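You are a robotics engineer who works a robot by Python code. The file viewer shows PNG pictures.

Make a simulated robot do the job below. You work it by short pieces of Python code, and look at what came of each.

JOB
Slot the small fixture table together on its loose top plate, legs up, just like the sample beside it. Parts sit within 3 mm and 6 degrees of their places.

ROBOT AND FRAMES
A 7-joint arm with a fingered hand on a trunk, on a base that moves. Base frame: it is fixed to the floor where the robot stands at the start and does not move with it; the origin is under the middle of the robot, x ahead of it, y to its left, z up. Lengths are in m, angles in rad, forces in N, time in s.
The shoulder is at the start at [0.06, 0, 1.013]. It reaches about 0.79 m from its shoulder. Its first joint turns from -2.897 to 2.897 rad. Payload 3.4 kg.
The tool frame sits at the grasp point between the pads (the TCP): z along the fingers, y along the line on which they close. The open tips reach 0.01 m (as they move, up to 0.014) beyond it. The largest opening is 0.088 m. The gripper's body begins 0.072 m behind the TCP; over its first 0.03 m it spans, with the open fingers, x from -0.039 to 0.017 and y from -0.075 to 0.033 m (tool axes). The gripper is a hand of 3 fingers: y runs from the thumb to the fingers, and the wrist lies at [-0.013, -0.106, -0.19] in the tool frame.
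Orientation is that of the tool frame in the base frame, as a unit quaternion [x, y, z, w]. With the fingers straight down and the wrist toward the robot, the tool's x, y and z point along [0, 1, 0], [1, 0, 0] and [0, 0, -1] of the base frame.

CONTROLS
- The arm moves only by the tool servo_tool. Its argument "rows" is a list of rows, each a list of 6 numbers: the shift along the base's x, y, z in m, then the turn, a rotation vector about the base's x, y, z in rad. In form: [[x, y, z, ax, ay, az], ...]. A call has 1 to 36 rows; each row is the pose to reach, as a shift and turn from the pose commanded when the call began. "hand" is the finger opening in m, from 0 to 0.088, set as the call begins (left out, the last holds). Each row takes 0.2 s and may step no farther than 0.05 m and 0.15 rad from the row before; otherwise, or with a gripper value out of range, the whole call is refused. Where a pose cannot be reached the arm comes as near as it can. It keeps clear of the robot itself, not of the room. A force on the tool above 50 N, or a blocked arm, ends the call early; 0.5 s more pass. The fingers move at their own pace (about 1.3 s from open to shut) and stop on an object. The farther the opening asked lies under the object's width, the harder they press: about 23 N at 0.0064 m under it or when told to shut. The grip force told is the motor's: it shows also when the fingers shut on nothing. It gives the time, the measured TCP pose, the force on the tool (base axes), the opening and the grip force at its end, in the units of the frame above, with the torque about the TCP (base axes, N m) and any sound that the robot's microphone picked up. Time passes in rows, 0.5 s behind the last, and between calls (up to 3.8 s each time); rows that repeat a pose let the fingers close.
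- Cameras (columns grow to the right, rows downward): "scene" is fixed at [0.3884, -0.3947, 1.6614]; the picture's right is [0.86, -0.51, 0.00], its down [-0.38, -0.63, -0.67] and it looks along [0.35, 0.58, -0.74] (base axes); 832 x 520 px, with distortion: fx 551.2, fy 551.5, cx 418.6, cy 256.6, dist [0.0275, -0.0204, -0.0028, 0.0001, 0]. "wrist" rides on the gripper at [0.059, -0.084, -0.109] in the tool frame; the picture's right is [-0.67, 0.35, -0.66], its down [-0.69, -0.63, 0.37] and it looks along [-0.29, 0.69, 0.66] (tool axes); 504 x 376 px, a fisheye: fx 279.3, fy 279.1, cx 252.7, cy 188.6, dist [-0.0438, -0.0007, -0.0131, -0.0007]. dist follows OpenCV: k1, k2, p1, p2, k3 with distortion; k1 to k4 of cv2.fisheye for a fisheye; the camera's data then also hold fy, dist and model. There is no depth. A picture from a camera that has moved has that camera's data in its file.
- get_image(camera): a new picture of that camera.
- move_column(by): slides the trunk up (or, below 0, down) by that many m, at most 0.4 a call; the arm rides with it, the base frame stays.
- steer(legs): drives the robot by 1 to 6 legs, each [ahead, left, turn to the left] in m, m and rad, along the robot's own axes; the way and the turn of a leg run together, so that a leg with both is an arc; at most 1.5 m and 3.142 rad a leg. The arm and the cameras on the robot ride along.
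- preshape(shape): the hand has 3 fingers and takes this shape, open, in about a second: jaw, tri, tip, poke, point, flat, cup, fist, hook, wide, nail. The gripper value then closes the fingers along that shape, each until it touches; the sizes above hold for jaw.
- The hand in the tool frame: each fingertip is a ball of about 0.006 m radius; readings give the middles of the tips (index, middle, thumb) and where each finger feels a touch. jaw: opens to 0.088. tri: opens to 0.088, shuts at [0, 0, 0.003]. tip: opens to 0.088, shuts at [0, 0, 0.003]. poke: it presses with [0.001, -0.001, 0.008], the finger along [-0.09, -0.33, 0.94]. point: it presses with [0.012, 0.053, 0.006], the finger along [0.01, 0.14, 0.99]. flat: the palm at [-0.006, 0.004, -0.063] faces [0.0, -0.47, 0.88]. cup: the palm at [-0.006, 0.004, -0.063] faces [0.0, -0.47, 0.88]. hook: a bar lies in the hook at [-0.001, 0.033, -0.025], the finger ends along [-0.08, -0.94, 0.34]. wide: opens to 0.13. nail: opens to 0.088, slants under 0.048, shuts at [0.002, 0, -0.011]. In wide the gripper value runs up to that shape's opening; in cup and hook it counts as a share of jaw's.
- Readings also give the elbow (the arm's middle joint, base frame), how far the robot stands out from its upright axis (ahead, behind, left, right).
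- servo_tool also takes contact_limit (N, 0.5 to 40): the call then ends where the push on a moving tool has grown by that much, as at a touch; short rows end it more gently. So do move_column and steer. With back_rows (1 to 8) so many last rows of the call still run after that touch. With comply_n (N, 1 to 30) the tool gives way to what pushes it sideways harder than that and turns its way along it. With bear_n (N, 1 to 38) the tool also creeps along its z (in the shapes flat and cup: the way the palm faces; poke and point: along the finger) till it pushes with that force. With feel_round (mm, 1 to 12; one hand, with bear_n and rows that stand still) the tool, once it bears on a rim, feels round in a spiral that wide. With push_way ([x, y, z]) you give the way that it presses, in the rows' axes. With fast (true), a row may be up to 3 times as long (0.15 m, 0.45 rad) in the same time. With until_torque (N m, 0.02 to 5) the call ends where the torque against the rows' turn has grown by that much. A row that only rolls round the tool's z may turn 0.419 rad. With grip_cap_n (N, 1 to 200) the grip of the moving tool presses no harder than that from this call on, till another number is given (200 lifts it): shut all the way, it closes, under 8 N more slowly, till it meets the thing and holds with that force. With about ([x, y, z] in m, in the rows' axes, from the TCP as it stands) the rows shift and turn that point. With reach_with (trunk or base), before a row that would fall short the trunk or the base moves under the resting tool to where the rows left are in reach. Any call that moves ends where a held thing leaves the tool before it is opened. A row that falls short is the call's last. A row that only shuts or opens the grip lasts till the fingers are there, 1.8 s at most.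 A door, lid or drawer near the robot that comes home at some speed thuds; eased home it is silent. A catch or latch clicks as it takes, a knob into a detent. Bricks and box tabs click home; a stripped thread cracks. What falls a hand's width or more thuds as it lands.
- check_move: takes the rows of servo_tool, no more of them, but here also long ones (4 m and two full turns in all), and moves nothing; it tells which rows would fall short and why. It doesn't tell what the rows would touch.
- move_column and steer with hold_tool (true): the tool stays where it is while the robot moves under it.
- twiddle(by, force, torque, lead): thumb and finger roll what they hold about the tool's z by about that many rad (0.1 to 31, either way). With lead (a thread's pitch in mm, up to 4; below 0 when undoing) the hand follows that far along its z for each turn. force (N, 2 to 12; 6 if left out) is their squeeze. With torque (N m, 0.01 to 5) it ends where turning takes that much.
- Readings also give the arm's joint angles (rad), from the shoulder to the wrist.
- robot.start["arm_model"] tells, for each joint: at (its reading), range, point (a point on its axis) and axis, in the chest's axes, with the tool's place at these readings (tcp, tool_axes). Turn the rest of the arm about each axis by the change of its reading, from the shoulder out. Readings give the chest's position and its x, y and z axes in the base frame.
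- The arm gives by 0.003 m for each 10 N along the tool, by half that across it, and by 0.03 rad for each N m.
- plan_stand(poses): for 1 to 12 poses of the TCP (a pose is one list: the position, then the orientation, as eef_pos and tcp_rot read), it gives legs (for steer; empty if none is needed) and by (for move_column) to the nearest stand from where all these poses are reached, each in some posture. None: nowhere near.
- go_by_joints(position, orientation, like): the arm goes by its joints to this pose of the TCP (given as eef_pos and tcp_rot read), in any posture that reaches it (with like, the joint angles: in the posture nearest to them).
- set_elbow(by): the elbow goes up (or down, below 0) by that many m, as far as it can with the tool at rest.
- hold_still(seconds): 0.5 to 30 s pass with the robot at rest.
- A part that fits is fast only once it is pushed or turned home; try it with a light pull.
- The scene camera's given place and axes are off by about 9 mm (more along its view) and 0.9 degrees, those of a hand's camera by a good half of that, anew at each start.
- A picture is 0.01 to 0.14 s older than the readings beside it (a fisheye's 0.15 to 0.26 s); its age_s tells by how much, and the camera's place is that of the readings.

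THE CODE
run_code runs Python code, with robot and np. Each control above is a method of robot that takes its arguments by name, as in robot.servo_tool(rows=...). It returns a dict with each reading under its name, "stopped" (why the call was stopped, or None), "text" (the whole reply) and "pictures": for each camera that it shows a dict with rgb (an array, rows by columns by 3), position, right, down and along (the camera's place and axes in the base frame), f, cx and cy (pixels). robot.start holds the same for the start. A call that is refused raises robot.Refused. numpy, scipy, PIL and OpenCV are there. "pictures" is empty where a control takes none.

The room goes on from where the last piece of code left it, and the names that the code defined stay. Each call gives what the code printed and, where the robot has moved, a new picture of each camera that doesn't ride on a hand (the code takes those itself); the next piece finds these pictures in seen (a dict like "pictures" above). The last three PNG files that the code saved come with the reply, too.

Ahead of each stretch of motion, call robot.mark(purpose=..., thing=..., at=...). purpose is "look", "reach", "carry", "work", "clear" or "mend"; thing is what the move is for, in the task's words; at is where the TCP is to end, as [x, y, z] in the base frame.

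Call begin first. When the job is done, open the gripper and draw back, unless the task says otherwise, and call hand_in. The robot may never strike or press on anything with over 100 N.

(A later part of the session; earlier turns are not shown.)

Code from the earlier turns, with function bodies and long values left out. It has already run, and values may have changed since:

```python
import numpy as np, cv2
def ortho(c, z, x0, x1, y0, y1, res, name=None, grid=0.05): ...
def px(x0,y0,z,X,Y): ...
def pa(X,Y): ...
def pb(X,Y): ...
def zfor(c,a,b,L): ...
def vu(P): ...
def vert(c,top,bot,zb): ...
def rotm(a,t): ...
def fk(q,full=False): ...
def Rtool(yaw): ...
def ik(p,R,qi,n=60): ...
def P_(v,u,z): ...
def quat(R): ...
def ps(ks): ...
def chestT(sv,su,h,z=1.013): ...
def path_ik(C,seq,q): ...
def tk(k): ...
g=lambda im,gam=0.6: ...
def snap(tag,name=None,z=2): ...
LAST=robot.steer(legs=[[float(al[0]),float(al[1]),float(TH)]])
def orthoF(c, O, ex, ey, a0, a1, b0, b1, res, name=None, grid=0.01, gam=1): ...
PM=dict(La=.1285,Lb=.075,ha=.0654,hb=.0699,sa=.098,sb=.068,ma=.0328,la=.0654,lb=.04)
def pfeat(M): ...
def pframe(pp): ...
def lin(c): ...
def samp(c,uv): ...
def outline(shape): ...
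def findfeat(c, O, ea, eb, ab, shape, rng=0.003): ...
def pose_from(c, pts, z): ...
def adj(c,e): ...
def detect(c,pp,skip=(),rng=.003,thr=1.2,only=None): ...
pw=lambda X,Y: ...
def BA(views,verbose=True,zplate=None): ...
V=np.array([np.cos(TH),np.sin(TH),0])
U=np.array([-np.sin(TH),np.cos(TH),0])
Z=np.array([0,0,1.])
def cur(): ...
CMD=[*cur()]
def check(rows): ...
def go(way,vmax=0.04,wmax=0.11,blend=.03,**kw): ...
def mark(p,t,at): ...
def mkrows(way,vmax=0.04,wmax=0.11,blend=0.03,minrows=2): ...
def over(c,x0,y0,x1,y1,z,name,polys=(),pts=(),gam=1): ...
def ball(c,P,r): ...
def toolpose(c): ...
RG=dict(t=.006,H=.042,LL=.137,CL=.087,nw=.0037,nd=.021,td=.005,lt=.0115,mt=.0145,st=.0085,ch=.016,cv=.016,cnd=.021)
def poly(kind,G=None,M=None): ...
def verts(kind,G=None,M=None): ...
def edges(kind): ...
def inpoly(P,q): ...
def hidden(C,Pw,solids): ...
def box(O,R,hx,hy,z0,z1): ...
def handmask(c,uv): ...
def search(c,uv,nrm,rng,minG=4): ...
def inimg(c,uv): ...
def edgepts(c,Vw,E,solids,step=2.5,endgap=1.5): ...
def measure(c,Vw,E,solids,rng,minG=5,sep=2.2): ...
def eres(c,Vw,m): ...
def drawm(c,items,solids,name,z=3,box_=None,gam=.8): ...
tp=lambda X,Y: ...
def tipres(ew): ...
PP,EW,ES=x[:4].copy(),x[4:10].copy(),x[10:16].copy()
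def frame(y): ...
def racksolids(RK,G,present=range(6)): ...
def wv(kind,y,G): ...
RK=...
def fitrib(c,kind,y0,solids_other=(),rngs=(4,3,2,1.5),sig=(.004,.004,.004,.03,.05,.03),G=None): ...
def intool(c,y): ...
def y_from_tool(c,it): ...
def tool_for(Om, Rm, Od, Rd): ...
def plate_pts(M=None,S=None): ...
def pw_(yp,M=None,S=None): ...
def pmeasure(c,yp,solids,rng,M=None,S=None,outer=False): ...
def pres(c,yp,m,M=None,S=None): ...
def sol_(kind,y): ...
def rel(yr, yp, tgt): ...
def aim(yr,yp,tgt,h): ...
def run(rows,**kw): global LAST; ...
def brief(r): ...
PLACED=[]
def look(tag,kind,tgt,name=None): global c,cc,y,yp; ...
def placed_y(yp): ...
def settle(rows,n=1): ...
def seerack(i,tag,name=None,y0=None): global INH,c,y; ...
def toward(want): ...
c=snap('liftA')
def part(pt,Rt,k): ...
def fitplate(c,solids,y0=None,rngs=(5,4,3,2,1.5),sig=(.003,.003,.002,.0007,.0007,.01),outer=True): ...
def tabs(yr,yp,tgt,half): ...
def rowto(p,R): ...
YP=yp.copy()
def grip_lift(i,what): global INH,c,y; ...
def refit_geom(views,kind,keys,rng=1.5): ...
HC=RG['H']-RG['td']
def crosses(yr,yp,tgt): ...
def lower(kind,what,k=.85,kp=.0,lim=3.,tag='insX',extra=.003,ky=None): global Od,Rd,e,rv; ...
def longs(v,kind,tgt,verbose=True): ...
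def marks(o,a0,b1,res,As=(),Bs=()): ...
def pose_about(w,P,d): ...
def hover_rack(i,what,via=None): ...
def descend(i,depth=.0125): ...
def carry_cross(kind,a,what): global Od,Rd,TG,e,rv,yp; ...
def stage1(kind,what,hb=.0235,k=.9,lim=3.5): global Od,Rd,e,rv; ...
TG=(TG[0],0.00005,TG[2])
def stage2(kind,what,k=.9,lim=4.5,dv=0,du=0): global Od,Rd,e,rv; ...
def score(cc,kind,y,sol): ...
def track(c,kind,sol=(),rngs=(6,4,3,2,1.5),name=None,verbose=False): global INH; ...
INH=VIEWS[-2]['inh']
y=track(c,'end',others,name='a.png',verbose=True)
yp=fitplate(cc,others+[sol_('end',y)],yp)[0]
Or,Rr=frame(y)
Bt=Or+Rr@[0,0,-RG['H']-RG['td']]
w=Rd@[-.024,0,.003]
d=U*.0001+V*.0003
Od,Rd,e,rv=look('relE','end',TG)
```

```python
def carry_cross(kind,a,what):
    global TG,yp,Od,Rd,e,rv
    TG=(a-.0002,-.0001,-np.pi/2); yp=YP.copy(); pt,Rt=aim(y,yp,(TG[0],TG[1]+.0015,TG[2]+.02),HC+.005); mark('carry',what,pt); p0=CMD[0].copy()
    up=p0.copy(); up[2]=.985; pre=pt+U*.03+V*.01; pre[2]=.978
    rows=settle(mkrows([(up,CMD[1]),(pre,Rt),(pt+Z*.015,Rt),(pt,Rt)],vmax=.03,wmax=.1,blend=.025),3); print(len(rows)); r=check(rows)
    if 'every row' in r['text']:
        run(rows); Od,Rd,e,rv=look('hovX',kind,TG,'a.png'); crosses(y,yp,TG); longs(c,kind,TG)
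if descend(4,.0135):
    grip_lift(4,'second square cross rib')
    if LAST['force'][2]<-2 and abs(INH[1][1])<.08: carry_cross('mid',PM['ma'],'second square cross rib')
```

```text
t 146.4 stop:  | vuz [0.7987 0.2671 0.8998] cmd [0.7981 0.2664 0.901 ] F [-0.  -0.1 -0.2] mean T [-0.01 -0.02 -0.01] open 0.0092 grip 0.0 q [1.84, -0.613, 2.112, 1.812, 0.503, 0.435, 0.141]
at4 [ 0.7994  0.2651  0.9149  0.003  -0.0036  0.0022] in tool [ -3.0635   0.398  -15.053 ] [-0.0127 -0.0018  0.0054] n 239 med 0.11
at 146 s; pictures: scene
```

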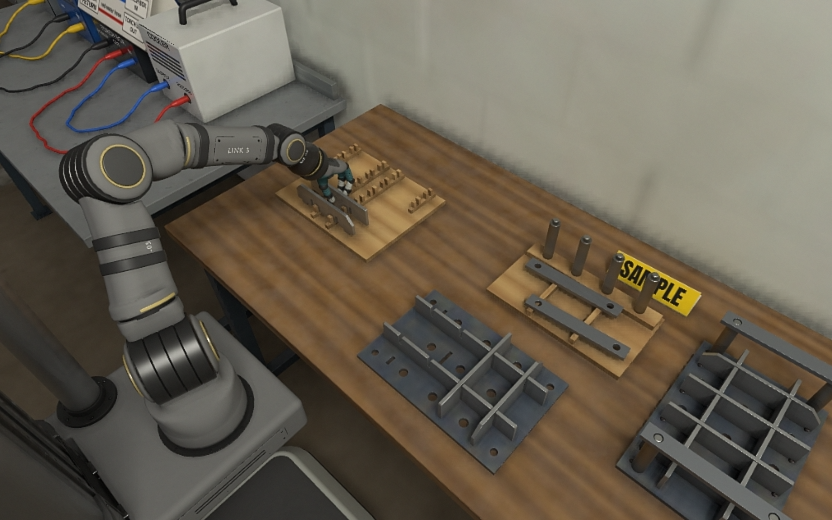

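```python
d=toward([-.0002,0.0003,-.014])*.9
run([[*d,0,0,0]]*3); seerack(4,'at4b')
if abs(INH[0][0])<.0018:
    grip_lift(4,'second square cross rib')
    if LAST['force'][2]<-2 and abs(INH[1][1])<.08: carry_cross('mid',PM['ma'],'second square cross rib')
```

```text
t 147.1 stop:  | vuz [0.7983 0.2641 0.9032] cmd [0.7982 0.2638 0.9019] F [-0.   0.4 -0.1] mean T [0.02 0.   0.04] open 0.0092 grip 0.0 q [1.845, -0.604, 2.11, 1.817, 0.503, 0.433, 0.133]
at4b [ 0.7985  0.264   0.9154  0.0043 -0.0031  0.0031] in tool [ -1.1942  -0.1993 -14.4555] [-0.0129 -0.0035  0.0077] n 246 med 0.09
t 148.3 stop:  | vuz [0.7998 0.2638 0.9003] cmd [0.798  0.2629 0.9019] F [0.1 0.3 0.3]  T [ 0.04 -0.02 -0.02] open 0.0 grip 23.0 q [1.848, -0.604, 2.114, 1.819, 0.503, 0.429, 0.127]
  * touch: [[0.005, 0.0041, 0.0028], [-0.0094, 0.004, 0.0029], [-0.0004, -0.0019, 0.003]]
t 150.3 stop:  | vuz [0.7996 0.2623 0.9277] cmd [0.798  0.2629 0.9279] F [ 1.4  0.6 -2.4]  T [ 0.01 -0.    0.02] open 0.0 grip 22.8 q [1.803, -0.576, 2.047, 1.789, 0.468, 0.499, 0.147]
  * touch: [[0.0047, 0.0033, 0.0034], [-0.0087, 0.0034, 0.0024], [0.0001, -0.0018, 0.0033]]
lift4 rib [0.7996 0.2631 0.9405 0.0225 0.0401 0.0336] | in tool [  0.5595   0.5889 -14.3102] [ 0.0278 -0.0232  0.0394] n 356 med 0.14 score 0.94
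  tab err mm (along, across, height) [129.42 412.48  31.98] rot (roll,pitch,yaw) [0.0507 0.014  1.5855]
24
check: every row is in reach | fingertips at the last pose, as now bent (base frame): [[0.698, 0.028, 0.933], [0.685, 0.024, 0.934], [0.69, 0.039, 0.934]]
t 155.1 stop:  | vuz [ 0.6761 -0.1504  0.937 ] cmd [ 0.6753 -0.1496  0.9374] F [ 0.2  0.1 -3.8] mean T [-0.01 -0.01 -0.02] open 0.0 grip 23.0 q [2.213, -0.808, 1.55, 2.032, 0.314, 0.782, 0.89]
  * touch: [[0.0041, 0.0042, 0.0029], [-0.0076, 0.0028, 0.0031], [-0.0009, -0.0017, 0.0029]]
hovX rib [ 0.6773 -0.1511  0.9509 -0.0397  0.0496 -1.6002] | in tool [  1.6468   0.9938 -13.8805] [ 0.0292  0.0367 -0.0142] n 336 med 0.11 score 0.89
  plate [ 0.6754 -0.1825  0.8587 -0.     -0.0012 -0.0002] tool-cmd [-675.1  181.7 -859.2]
  tab err mm (along, across, height) [-0.71 -0.76 42.44] rot (roll,pitch,yaw) [ 0.0063  0.0577 -0.0297]
   crossing 1 [-0.41 -1.97 46.81]
   crossing -1 [-0.25  0.36 51.39]
  long 1 floor v 39.68 top v 39.64 t 5.69 | cross notch bottom v 39.12 (diff -0.56) z 46.8 | notch top v 40.39 du -2.13
  long -1 floor v -39.74 top v -39.76 t 5.57 | cross notch bottom v -39.98 (diff -0.25) z 51.4 | notch top v -38.71 du 0.21
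at 155 s; pictures: scene, a.png
```

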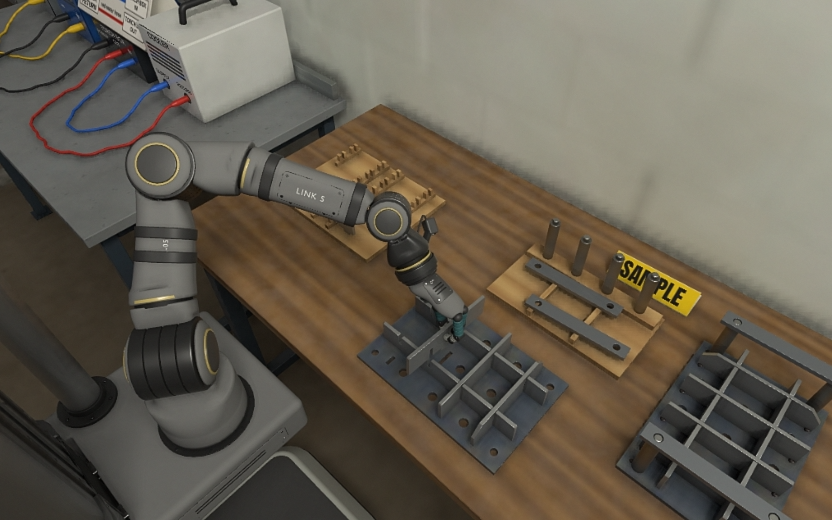

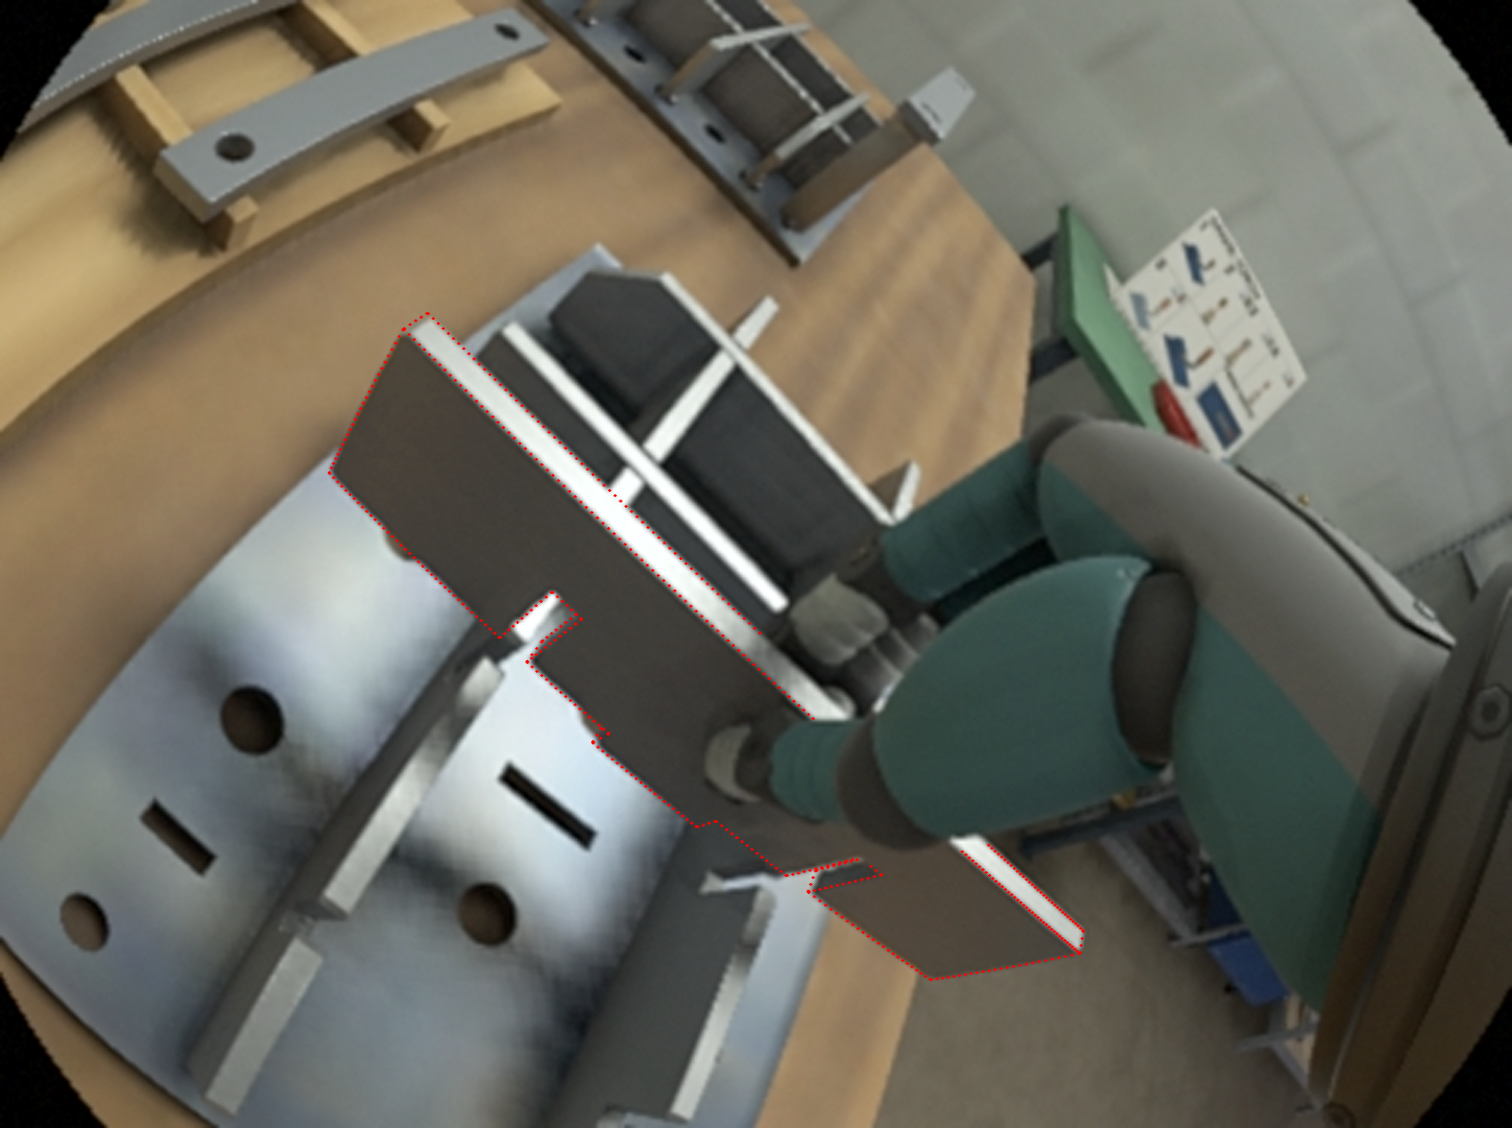

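```python
def stage1(kind,what,off=.0015,hb=.018,k=.9,lim=2.5):
    global Od,Rd,e,rv
    Od,Rd,e,rv=rel(y,yp,TG); w=Rd@(-rv*[.7,.8,k]); Or,Rr=frame(y); B=Or+Rr@[0,0,-RG['H']]; eb=Rd.T@(B-Od); d=-Rd[:,:2]@(eb[:2]-[off,0])*k; D=eb[2]-hb; gap=eb[2]-RG['H']
    mark('work',what,CMD[0]+d-Z*eb[2])
    rows=[pose_about(w*f,B,d*f-Z*z) for f,z in((.5,gap*.1),(1,gap*.25),(1,gap*.4),(1,gap*.6),(1,gap*.8))]
    zs=[gap,gap+.0012,gap+.003]
    while zs[-1]<D: zs.append(zs[-1]+(.004 if D-zs[-1]>.011 else .0015))
    run(np.array(rows+[pose_about(w,B,d-Z*z) for z in zs]),contact_limit=lim)
    Od,Rd,e,rv=look('st1',kind,TG,'a.png'); crosses(y,yp,TG); longs(c,kind,TG)
stage1('mid','second square cross rib')
```

```text
tab err mm (along, across, height) [-0.71 -0.76 42.44] rot (roll,pitch,yaw) [ 0.0063  0.0577 -0.0297]
t 159.2 stop: stopped in row 18: the force on the tool changed by as much as was ask | vuz [ 0.6771 -0.1494  0.9092] cmd [ 0.6755 -0.1487  0.9092] F [-0.2  0.1 -3.8]  T [-0.    0.03 -0.02] open 0.0 grip 23.0 q [2.215, -0.81, 1.606, 2.11, 0.356, 0.649, 0.897]
  * touch: [[0.0047, 0.0046, 0.003], [-0.0082, 0.0043, 0.0026], [0.0002, -0.0021, 0.0026]]
st1 rib [ 0.6773 -0.1511  0.9226 -0.0174  0.016  -1.5655] | in tool [  1.546    1.1444 -13.7555] [ 0.0305  0.0433 -0.0064] n 314 med 0.11 score 0.94
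  plate [ 0.6757 -0.1838  0.8584 -0.     -0.0011  0.002 ] tool-cmd [-675.   182.1 -858.8]
  tab err mm (along, across, height) [ 0.77  0.11 14.45] rot (roll,pitch,yaw) [-0.0009  0.0224  0.0032]
   crossing 1 [ 0.91  0.25 20.23]
   crossing -1 [ 0.93 -0.01 22.01]
  long 1 floor v 40.14 top v 40.61 t 5.69 | cross notch bottom v 40.45 (diff 0.30) z 20.2 | notch top v 40.94 du 0.27
  long -1 floor v -39.86 top v -39.82 t 5.85 | cross notch bottom v -38.81 (diff 1.05) z 22.0 | notch top v -38.31 du 0.01
at 159 s; pictures: scene, a.png
```

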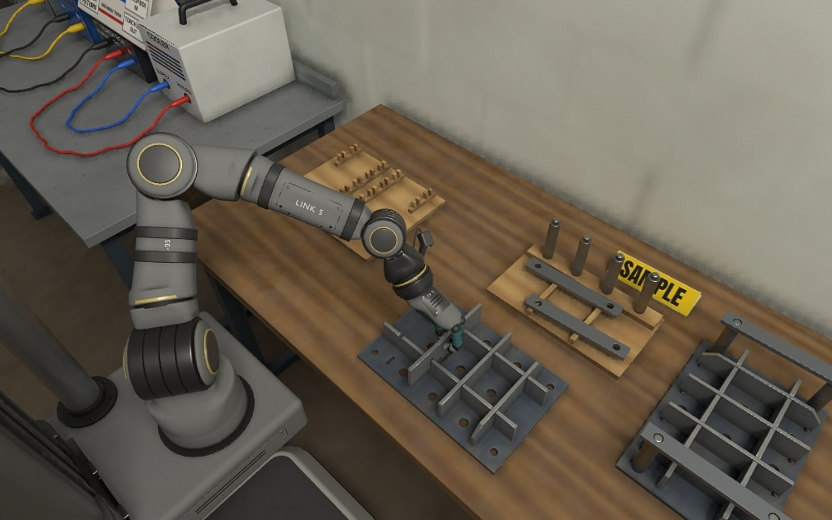

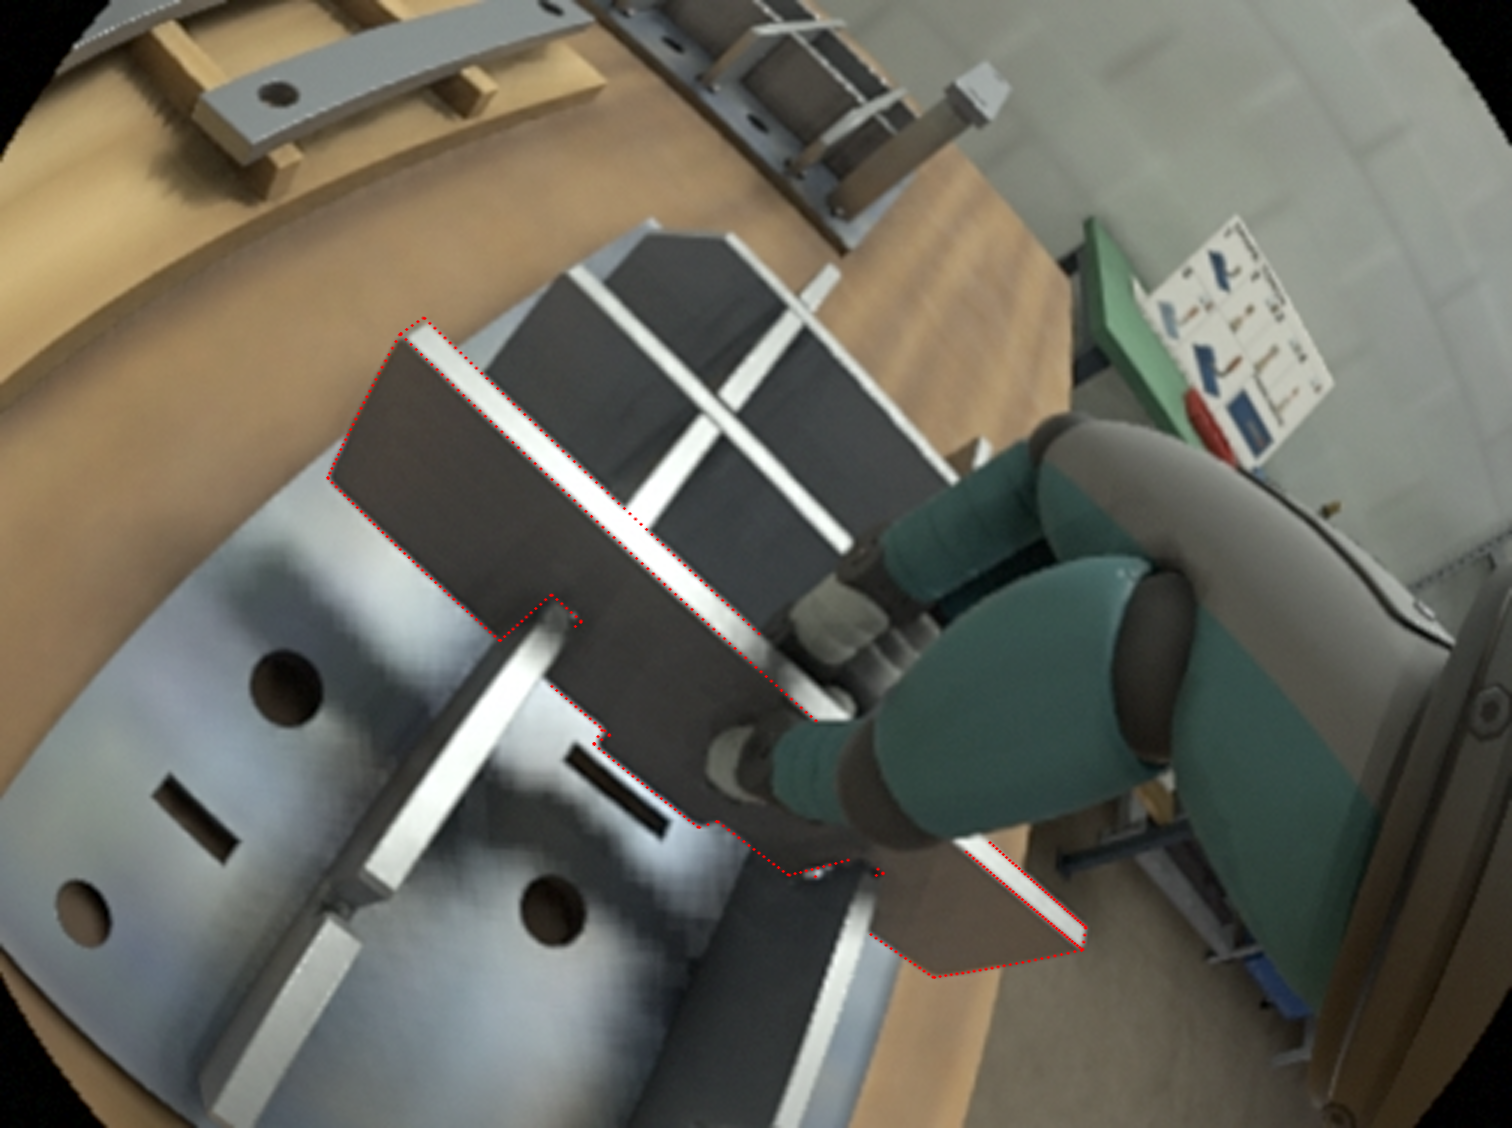

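```python
def sweep(kind,dv,lim=4.5,du=0):
    global Od,Rd,e,rv
    Od,Rd,e,rv=rel(y,yp,TG); Or,Rr=frame(y); B=Or+Rr@[0,0,-RG['H']]; eb=Rd.T@(B-Od); w=Rd@(-rv*[.8,.7,0]); d=U*(du-eb[1]*.8); D=eb[2]+.004
    rows=[pose_about(w*0,B,V*dv*f-Z*z) for f,z in((.35,0),(.7,.0002),(1,.0005),(1,.001),(1,.0016),(1,.0024),(1,.0034))]
    rows+=[pose_about(w*min(1,(z-.0034)/.004),B,V*(dv+.0004*min(1,(z-.0034)/.004))+d*min(1,(z-.0034)/.004)-Z*z) for z in np.arange(.005,D+.002,.002)]
    run(rows,contact_limit=lim)
    Od,Rd,e,rv=look('sw',kind,TG,'a.png'); crosses(y,yp,TG); longs(c,kind,TG)
sweep('mid',-.0016)
```

```text
tab err mm (along, across, height) [ 0.77  0.11 14.45] rot (roll,pitch,yaw) [-0.0009  0.0224  0.0032]
t 161.8 stop: stopped in row 10: the force on the tool changed by as much as was ask | vuz [ 0.6732 -0.1502  0.9056] cmd [ 0.6739 -0.1487  0.9056] F [-1.7  0.3 -2.4]  T [ 0.02 -0.03  0.  ] open 0.0 grip 22.9 q [2.208, -0.806, 1.606, 2.133, 0.365, 0.621, 0.899]
  * touch: [[0.0048, 0.0036, 0.0038], [-0.0079, 0.0034, 0.0033], [0.0004, -0.0018, 0.003]]
sw rib [ 0.6741 -0.151   0.9204  0.0519 -0.0347 -1.5655] | in tool [  0.4175   1.2731 -14.108 ] [ 0.0421 -0.0187 -0.005 ] n 306 med 0.12 score 0.92
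  plate [ 0.6765 -0.1833  0.8593  0.     -0.0011  0.0002] tool-cmd [-676.1  181.8 -858.7]
  tab err mm (along, across, height) [ 0.48  0.31 11.33] rot (roll,pitch,yaw) [ 0.0109 -0.054   0.0046]
   crossing 1 [ 0.06  0.4  20.13]
   crossing -1 [ 0.17  0.06 15.85]
  long 1 floor v 39.26 top v 38.66 t 5.68 | cross notch bottom v 39.60 (diff 0.33) z 20.1 | notch top v 38.41 du 0.16
  long -1 floor v -39.79 top v -39.78 t 5.85 | cross notch bottom v -39.56 (diff 0.23) z 15.8 | notch top v -40.75 du -0.18
at 162 s; pictures: scene, a.png
```

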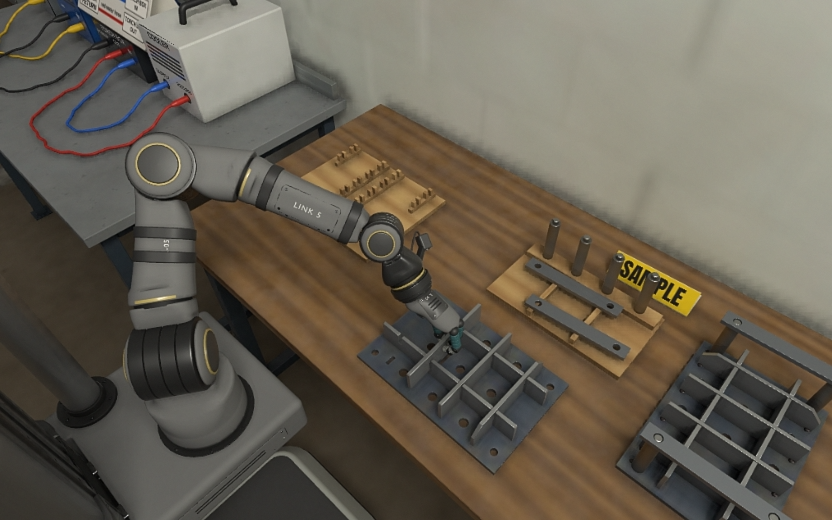

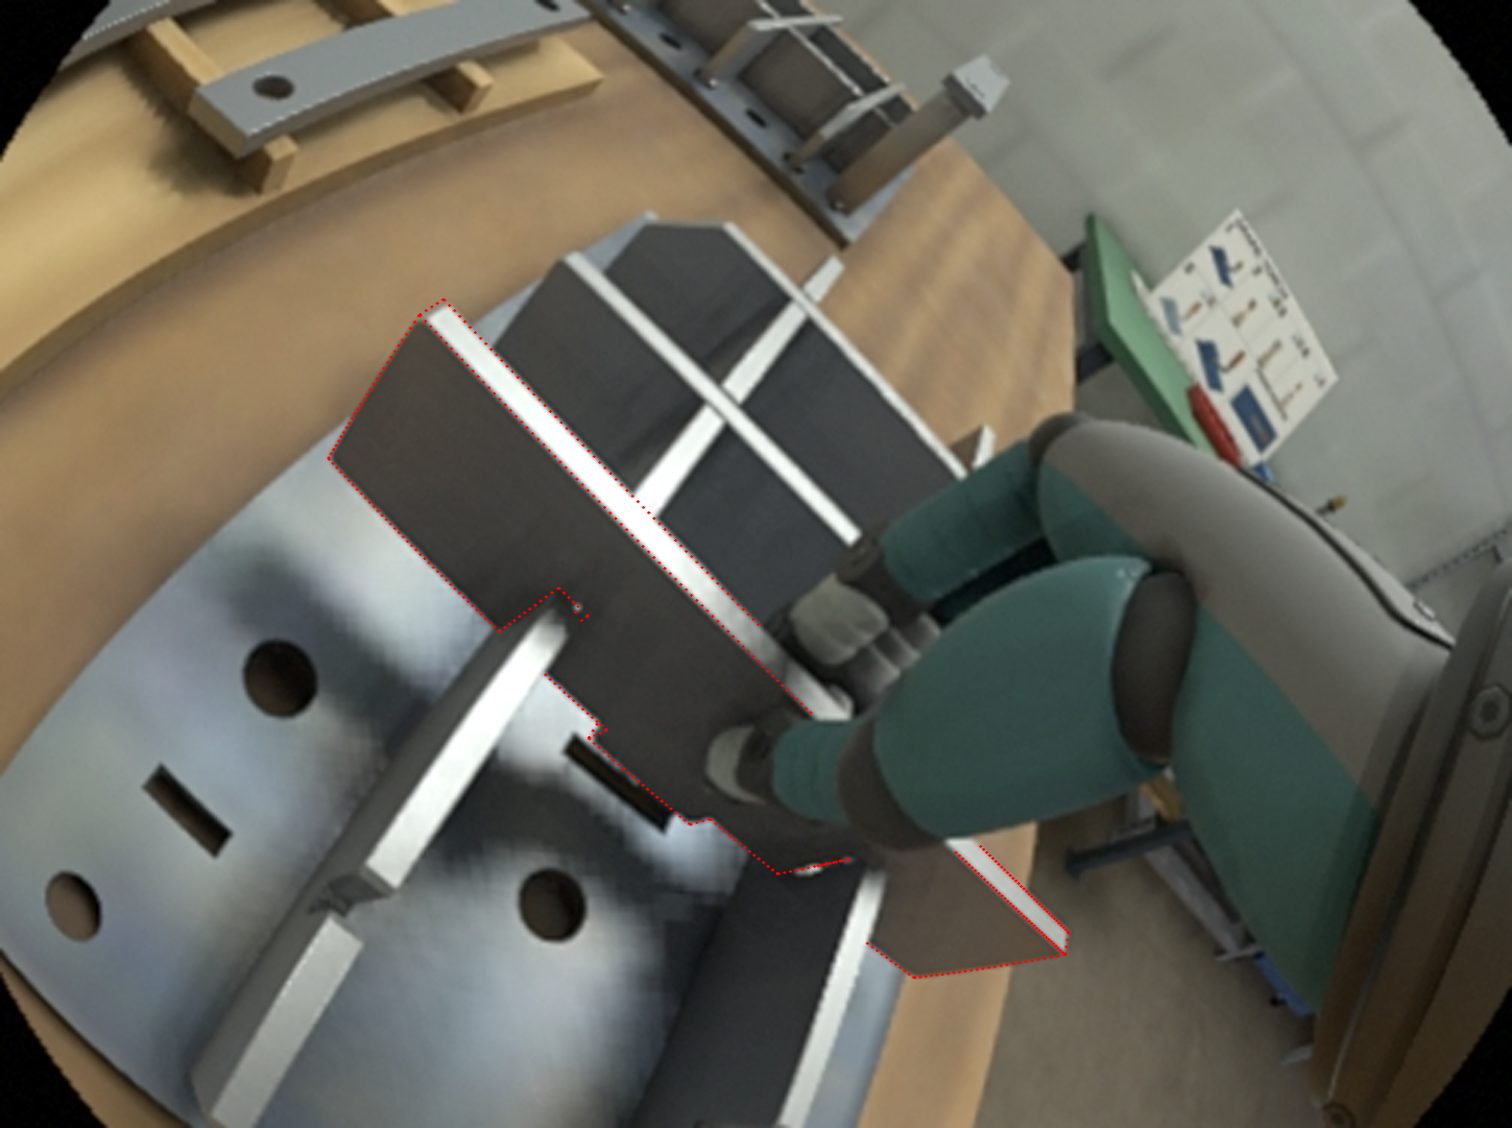

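```python
run([[0,0,.002,0,0,0],[0,0,.0033,0,0,0],[*(Z*.0033-V*.0004),0,0,0]]+[[*(Z*.0033-V*.0007),0,0,0]]*3)
Od,Rd,e,rv=look('adjF','mid',TG); crosses(y,yp,TG); longs(c,'mid',TG)
```

```text
t 163.0 stop:  | vuz [ 0.6738 -0.1495  0.9077] cmd [ 0.6732 -0.1487  0.9089] F [ 0.4 -0.  -3.2] mean T [-0.05 -0.02 -0.02] open 0.0 grip 22.6 q [2.201, -0.805, 1.597, 2.131, 0.361, 0.63, 0.899]
  * touch: [[0.0053, 0.004, 0.0031], [-0.0072, 0.0044, 0.0032], [-0.0006, -0.0024, 0.0034]]
adjF rib [ 0.6732 -0.1508  0.923   0.0126 -0.0114 -1.5588] | in tool [  1.3227   1.1903 -13.6422] [0.0322 0.0186 0.0037] n 312 med 0.10 score 0.93
  plate [ 0.6735 -0.1838  0.8595  0.0001 -0.0011 -0.0015] tool-cmd [-674.4  182.4 -859.1]
  tab err mm (along, across, height) [ 0.45  0.52 13.72] rot (roll,pitch,yaw) [ 0.0007 -0.0142  0.0135]
   crossing 1 [ 0.35  1.05 20.95]
   crossing -1 [ 0.37 -0.02 19.83]
  long 1 floor v 39.78 top v 39.67 t 5.66 | cross notch bottom v 39.89 (diff 0.11) z 21.0 | notch top v 39.58 du 1.04
  long -1 floor v -39.77 top v -39.74 t 5.82 | cross notch bottom v -39.37 (diff 0.40) z 19.8 | notch top v -39.68 du -0.04
at 163 s; pictures: scene
```

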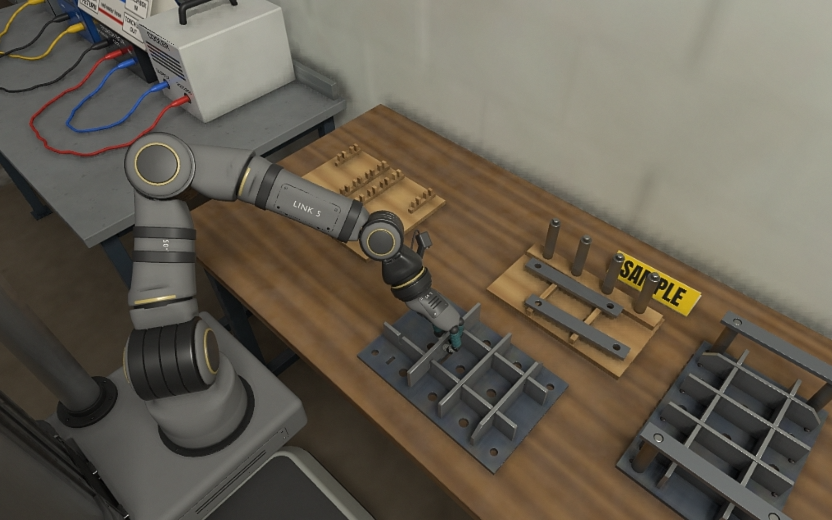

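```python
Od,Rd,e,rv=rel(y,yp,TG); Or,Rr=frame(y); B=Or+Rr@[0,0,-RG['H']]; w=Rd@[0,0,-.014]; d=-V*.0006-U*.0007
run([pose_about(w,B,d)]*3)
Od,Rd,e,rv=look('adjF2','mid',TG); crosses(y,yp,TG); longs(c,'mid',TG)
```

```text
tab err mm (along, across, height) [ 0.45  0.52 13.72] rot (roll,pitch,yaw) [ 0.0007 -0.0142  0.0135]
t 163.8 stop:  | vuz [ 0.6739 -0.1503  0.9081] cmd [ 0.6726 -0.1494  0.9089] F [ 0.8  0.2 -3.5] mean T [0.   0.01 0.  ] open 0.0 grip 23.1 q [2.203, -0.81, 1.597, 2.129, 0.363, 0.635, 0.906]
  * touch: [[0.0053, 0.0041, 0.0031], [-0.0077, 0.0043, 0.0022], [0.0, -0.0024, 0.003]]
adjF2 rib [ 0.6734 -0.1512  0.922   0.0247 -0.0176 -1.559 ] | in tool [  1.1852   1.251  -13.621 ] [0.0364 0.0091 0.0134] n 305 med 0.11 score 0.95
  plate [ 0.6747 -0.1841  0.8588  0.0001 -0.0012 -0.0032] tool-cmd [-674.6  183.  -859.4]
  tab err mm (along, across, height) [ 0.14  0.54 13.41] rot (roll,pitch,yaw) [ 0.0044 -0.0257  0.0149]
   crossing 1 [-0.05  1.1  21.1 ]
   crossing -1 [-0.01 -0.07 19.06]
  long 1 floor v 39.44 top v 39.01 t 5.68 | cross notch bottom v 39.49 (diff 0.05) z 21.1 | notch top v 38.93 du 1.00
  long -1 floor v -39.80 top v -39.76 t 5.80 | cross notch bottom v -39.75 (diff 0.05) z 19.1 | notch top v -40.31 du -0.18
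at 164 s; pictures: scene
```

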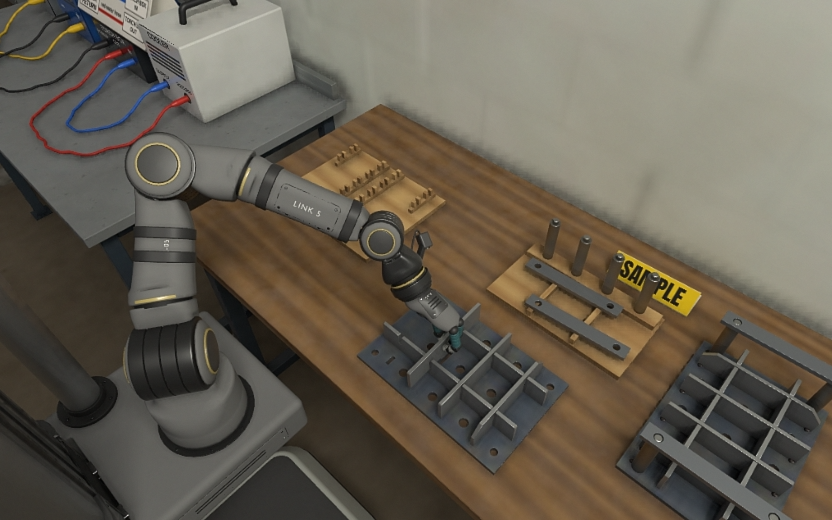

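```python
Od,Rd,e,rv=rel(y,yp,TG); Or,Rr=frame(y); B=Or+Rr@[0,0,-RG['H']]; w=Rd@[0,.022,-.022]; d=-U*.0005+Z*.0008-V*.0001
run([pose_about(w*f,B,d*f) for f in(.6,1,1,1)])
Od,Rd,e,rv=look('adjF3','mid',TG); crosses(y,yp,TG); longs(c,'mid',TG)
```

```text
tab err mm (along, across, height) [ 0.14  0.54 13.41] rot (roll,pitch,yaw) [ 0.0044 -0.0257  0.0149]
t 164.7 stop:  | vuz [ 0.6748 -0.1502  0.91  ] cmd [ 0.6732 -0.1499  0.9097] F [ 0.1  0.3 -3.2] mean T [ 0.01  0.01 -0.03] open 0.0 grip 23.0 q [2.218, -0.831, 1.604, 2.103, 0.361, 0.674, 0.925]
  * touch: [[0.0061, 0.004, 0.0021], [-0.0078, 0.0032, 0.003], [0.0002, -0.0025, 0.0027]]
adjF3 rib [ 0.6741 -0.1495  0.9223  0.0057 -0.0022 -1.592 ] | in tool [  1.4389   1.2233 -13.547 ] [0.0338 0.0155 0.0048] n 308 med 0.11 score 0.94
  plate [ 0.6743 -0.1819  0.8583  0.0001 -0.0011 -0.0041] tool-cmd [-674.6  183.1 -859.3]
  tab err mm (along, across, height) [ 0.05 -0.01 14.27] rot (roll,pitch,yaw) [ 0.0022 -0.004  -0.0172]
   crossing 1 [ 0.02 -0.7  21.09]
   crossing -1 [ 0.03  0.66 20.78]
  long 1 floor v 39.75 top v 39.72 t 5.71 | cross notch bottom v 39.56 (diff -0.19) z 21.1 | notch top v 39.47 du -0.75
  long -1 floor v -39.73 top v -39.67 t 5.87 | cross notch bottom v -39.70 (diff 0.02) z 20.8 | notch top v -39.79 du 0.61
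at 165 s; pictures: scene
```

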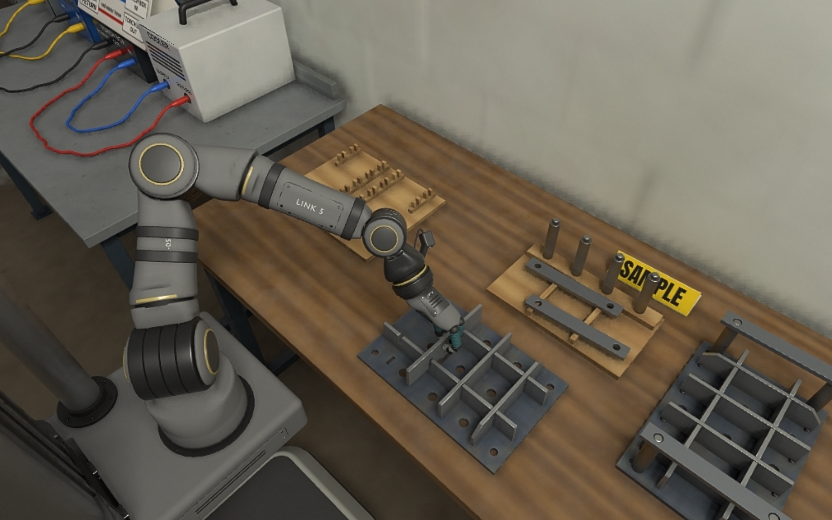

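```python
Od,Rd,e,rv=rel(y,yp,TG); Or,Rr=frame(y); B=Or+Rr@[0,0,-RG['H']]; w=Rd@[0,.006,.014]; d=V*.0004
run([pose_about(w,B,Z*0)]+[pose_about(w,B,d*min(1,z/.003)-Z*z) for z in [.0005,.0012,.002,.003,.004,.005]+list(np.arange(.0065,.0265,.002))],contact_limit=5)
Od,Rd,e,rv=look('insF','mid',TG,'a.png'); crosses(y,yp,TG); longs(c,'mid',TG)
```

```text
tab err mm (along, across, height) [ 0.05 -0.01 14.27] rot (roll,pitch,yaw) [ 0.0022 -0.004  -0.0172]
t 169.1 stop: stopped in row 17: the force on the tool changed by as much as was ask | vuz [ 0.6748 -0.1502  0.8886] cmd [ 0.6738 -0.1499  0.8886] F [-1.  -0.6 -1.2]  T [-0.04  0.   -0.02] open 0.0 grip 22.9 q [2.258, -0.848, 1.674, 2.119, 0.384, 0.618, 0.927]
  * touch: [[0.0056, 0.0039, 0.0035], [-0.009, 0.0041, 0.0025], [-0.0004, -0.0022, 0.0028]]
insF rib [ 0.6756 -0.1515  0.9003 -0.0022  0.0093 -1.5824] | in tool [  1.5439   1.3422 -13.4463] [0.0377 0.0178 0.    ] n 230 med 0.11 score 0.75
  plate [ 0.675  -0.1836  0.8576  0.     -0.001  -0.0013] tool-cmd [-674.6  182.9 -859.4]
  tab err mm (along, across, height) [ 0.32 -0.18 -7.1 ] rot (roll,pitch,yaw) [ 0.0045  0.0083 -0.0104]
   crossing 1 [ 0.37 -0.62 -0.76]
   crossing -1 [ 0.38  0.2  -0.1 ]
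  long 1 floor v 39.77 top v 39.73 t 5.74 | cross notch bottom v 39.91 (diff 0.14) z -0.8 | notch top v 40.09 du -0.72
  long -1 floor v -39.91 top v -39.93 t 6.12 | cross notch bottom v -39.36 (diff 0.54) z -0.1 | notch top v -39.18 du 0.10
at 169 s; pictures: scene, a.png
```

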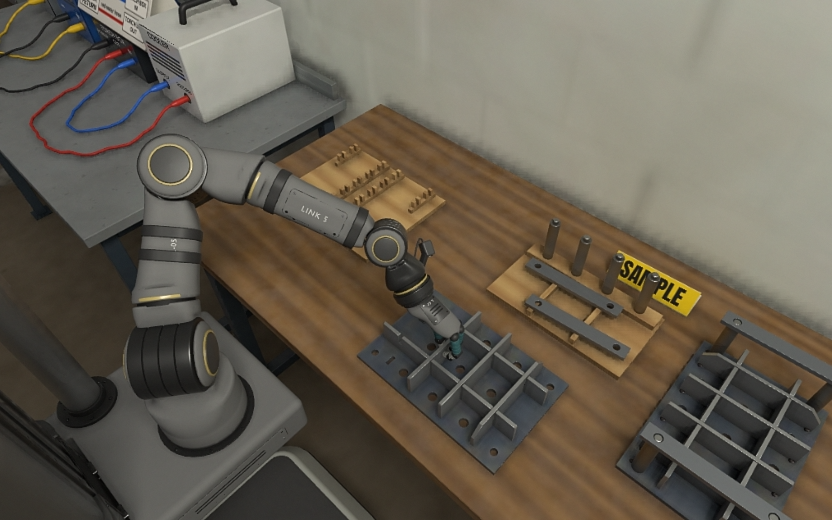

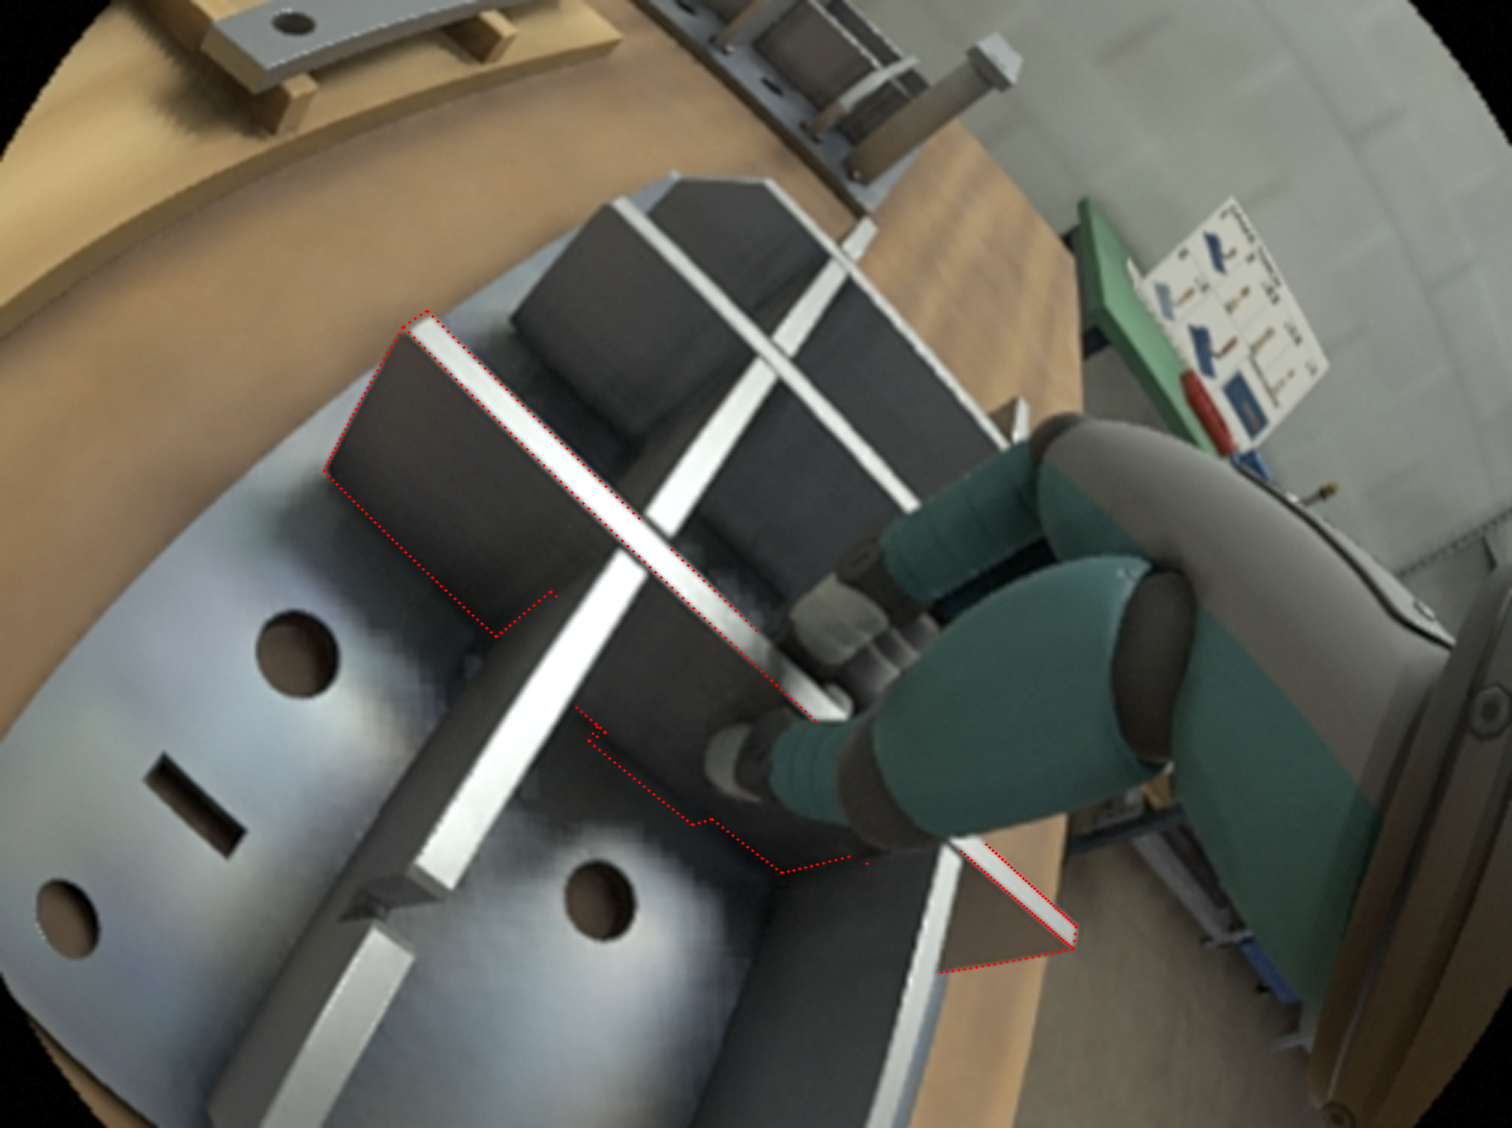

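```python
run([[0,0,-.0015,0,0,0]])
mark('clear','second square cross rib',CMD[0]+Z*.05)
run([[0]*6],hand=0.012)
Od,Rd,e,rv=look('relF','mid',TG)
PLACED.append(('mid',TG))
hover_rack(5,'second chamfered end rib')
def descend(i,depth=.0135):
    d1=toward([-.0002,0,-depth]); d=d1*[.6,.6,1]; dl=d*[1,1,0]
    run(settle(mkrows([(CMD[0]+dl+Z*d[2]*.35,CMD[1]),(CMD[0]+d,CMD[1])],vmax=.005,blend=.004),2),contact_limit=4)
    seerack(i,'at%d'%i)
    return LAST['stopped'] is None and abs(INH[0][0])<.002 and abs(INH[0][1])<.002 and -.0165<INH[0][2]<-.009
if abs(INH[0][0])<.004 and abs(INH[0][1])<.003:
    if descend(5): grip_lift(5,'second chamfered end rib')
```

```text
t 170.0 stop:  | vuz [ 0.6746 -0.1502  0.8883] cmd [ 0.6738 -0.1499  0.8871] F [ 0.9 -0.6  1.9]  T [-0.02  0.01  0.01] open 0.0 grip 22.5 q [2.258, -0.848, 1.676, 2.121, 0.386, 0.614, 0.927]
  * touch: [[0.0052, 0.0038, 0.0035], [-0.0084, 0.0031, 0.003], [-0.0007, -0.002, 0.0031]]
t 172.2 stop:  | vuz [ 0.675  -0.1499  0.8887] cmd [ 0.6738 -0.1499  0.8871] F [-0.5  0.1 -0.4] mean T [0.   0.   0.03] open 0.0107 grip 0.0 q [2.257, -0.848, 1.674, 2.119, 0.384, 0.618, 0.927]
relF rib [ 0.6755 -0.1515  0.9004 -0.0003  0.0086 -1.5804] | in tool [  1.2319   1.6231 -13.3204] [0.0388 0.0167 0.0016] n 237 med 0.12 score 0.75
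  plate [ 0.675  -0.1836  0.8577  0.     -0.0011 -0.0013] tool-cmd [-674.4  183.1 -857.8]
  tab err mm (along, across, height) [ 0.29 -0.21 -7.08] rot (roll,pitch,yaw) [ 0.0052  0.0068 -0.0083]
check: every row is in reach | fingertips at the last pose, as now bent (base frame): [[0.675, 0.463, 0.927], [0.679, 0.45, 0.928], [0.652, 0.452, 0.928]]
t 175.9 stop:  | vuz [0.7623 0.2647 0.9326] cmd [0.76   0.2643 0.933 ] F [ 0.1  0.4 -0. ] mean T [-0.01 -0.02  0.  ] open 0.0106 grip 0.1 q [1.607, -0.475, 1.932, 1.925, 0.34, 0.469, 0.26]
hov5 [0.7656 0.2603 0.9074 0.0291 0.0187 0.0194] in tool [-5.1684  2.7804 24.3341] [ 0.0028 -0.0219  0.0206] n 171 med 0.21
at 176 s; pictures: scene, a.png
```

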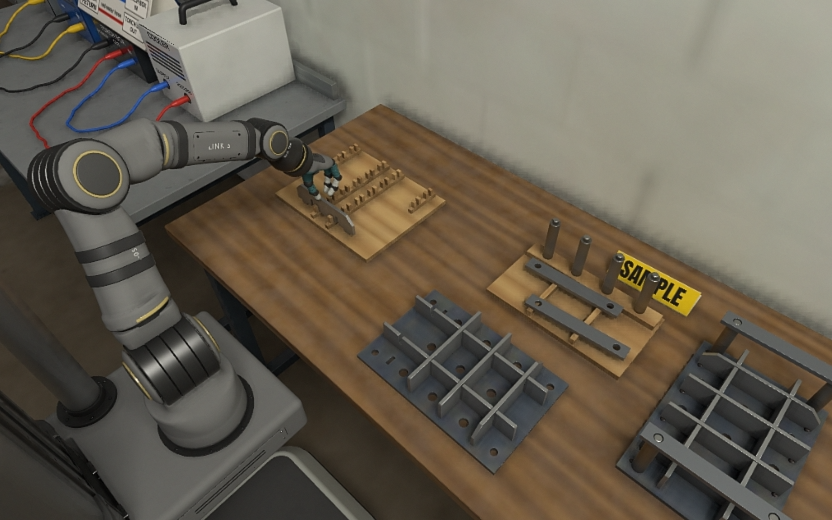

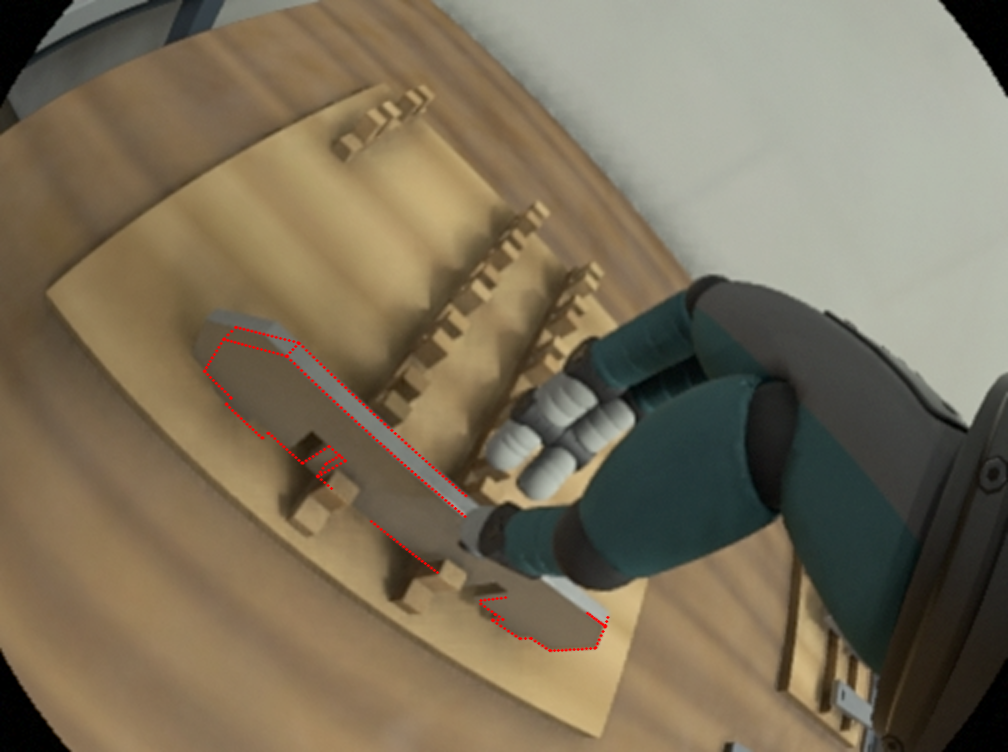

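```python
cc=adj(c,EW); sol=racksolids(RK,RG,[]); res=[]
for du in(.002,.004,.006,.008):
    yy,sd,n,med=fitrib(cc,'end',np.r_[.7612,RK[5,1]+du,.9152,0,0,0],sol,rngs=(4,3,2,1.5)); res.append((score(cc,'end',yy,sol),yy)); print(du,yy,res[-1][0],intool(c,yy))
y=max(res,key=lambda r:r[0])[1]; INH=intool(c,y); RK[5]=y-[-.0005,.001,0,0,0,0]
drawm(cc,[(wv('end',y,RG),edges('end'))],sol+[sol_('end',y)],'a.png',2)
```

```text
0.002 [ 0.7614  0.2637  0.9142 -0.0023 -0.0072  0.0013] 0.5926961624551434 (array([-0.0018, -0.0016,  0.0176]), array([-0.0231,  0.0093,  0.0022]))
0.004 [ 0.7621  0.2685  0.913   0.0045 -0.0032  0.0053] 0.8792855146241698 (array([ 0.003 , -0.0008,  0.0188]), array([-0.019 ,  0.0026,  0.0063]))
0.006 [ 0.7621  0.2685  0.913   0.0044 -0.0032  0.0053] 0.8792894427208596 (array([ 0.003 , -0.0008,  0.0188]), array([-0.019 ,  0.0026,  0.0063]))
0.008 [ 0.7621  0.2685  0.913   0.0044 -0.0031  0.0052] 0.8792945445113828 (array([ 0.003 , -0.0008,  0.0188]), array([-0.019 ,  0.0027,  0.0062]))
at 176 s; pictures: a.png
```

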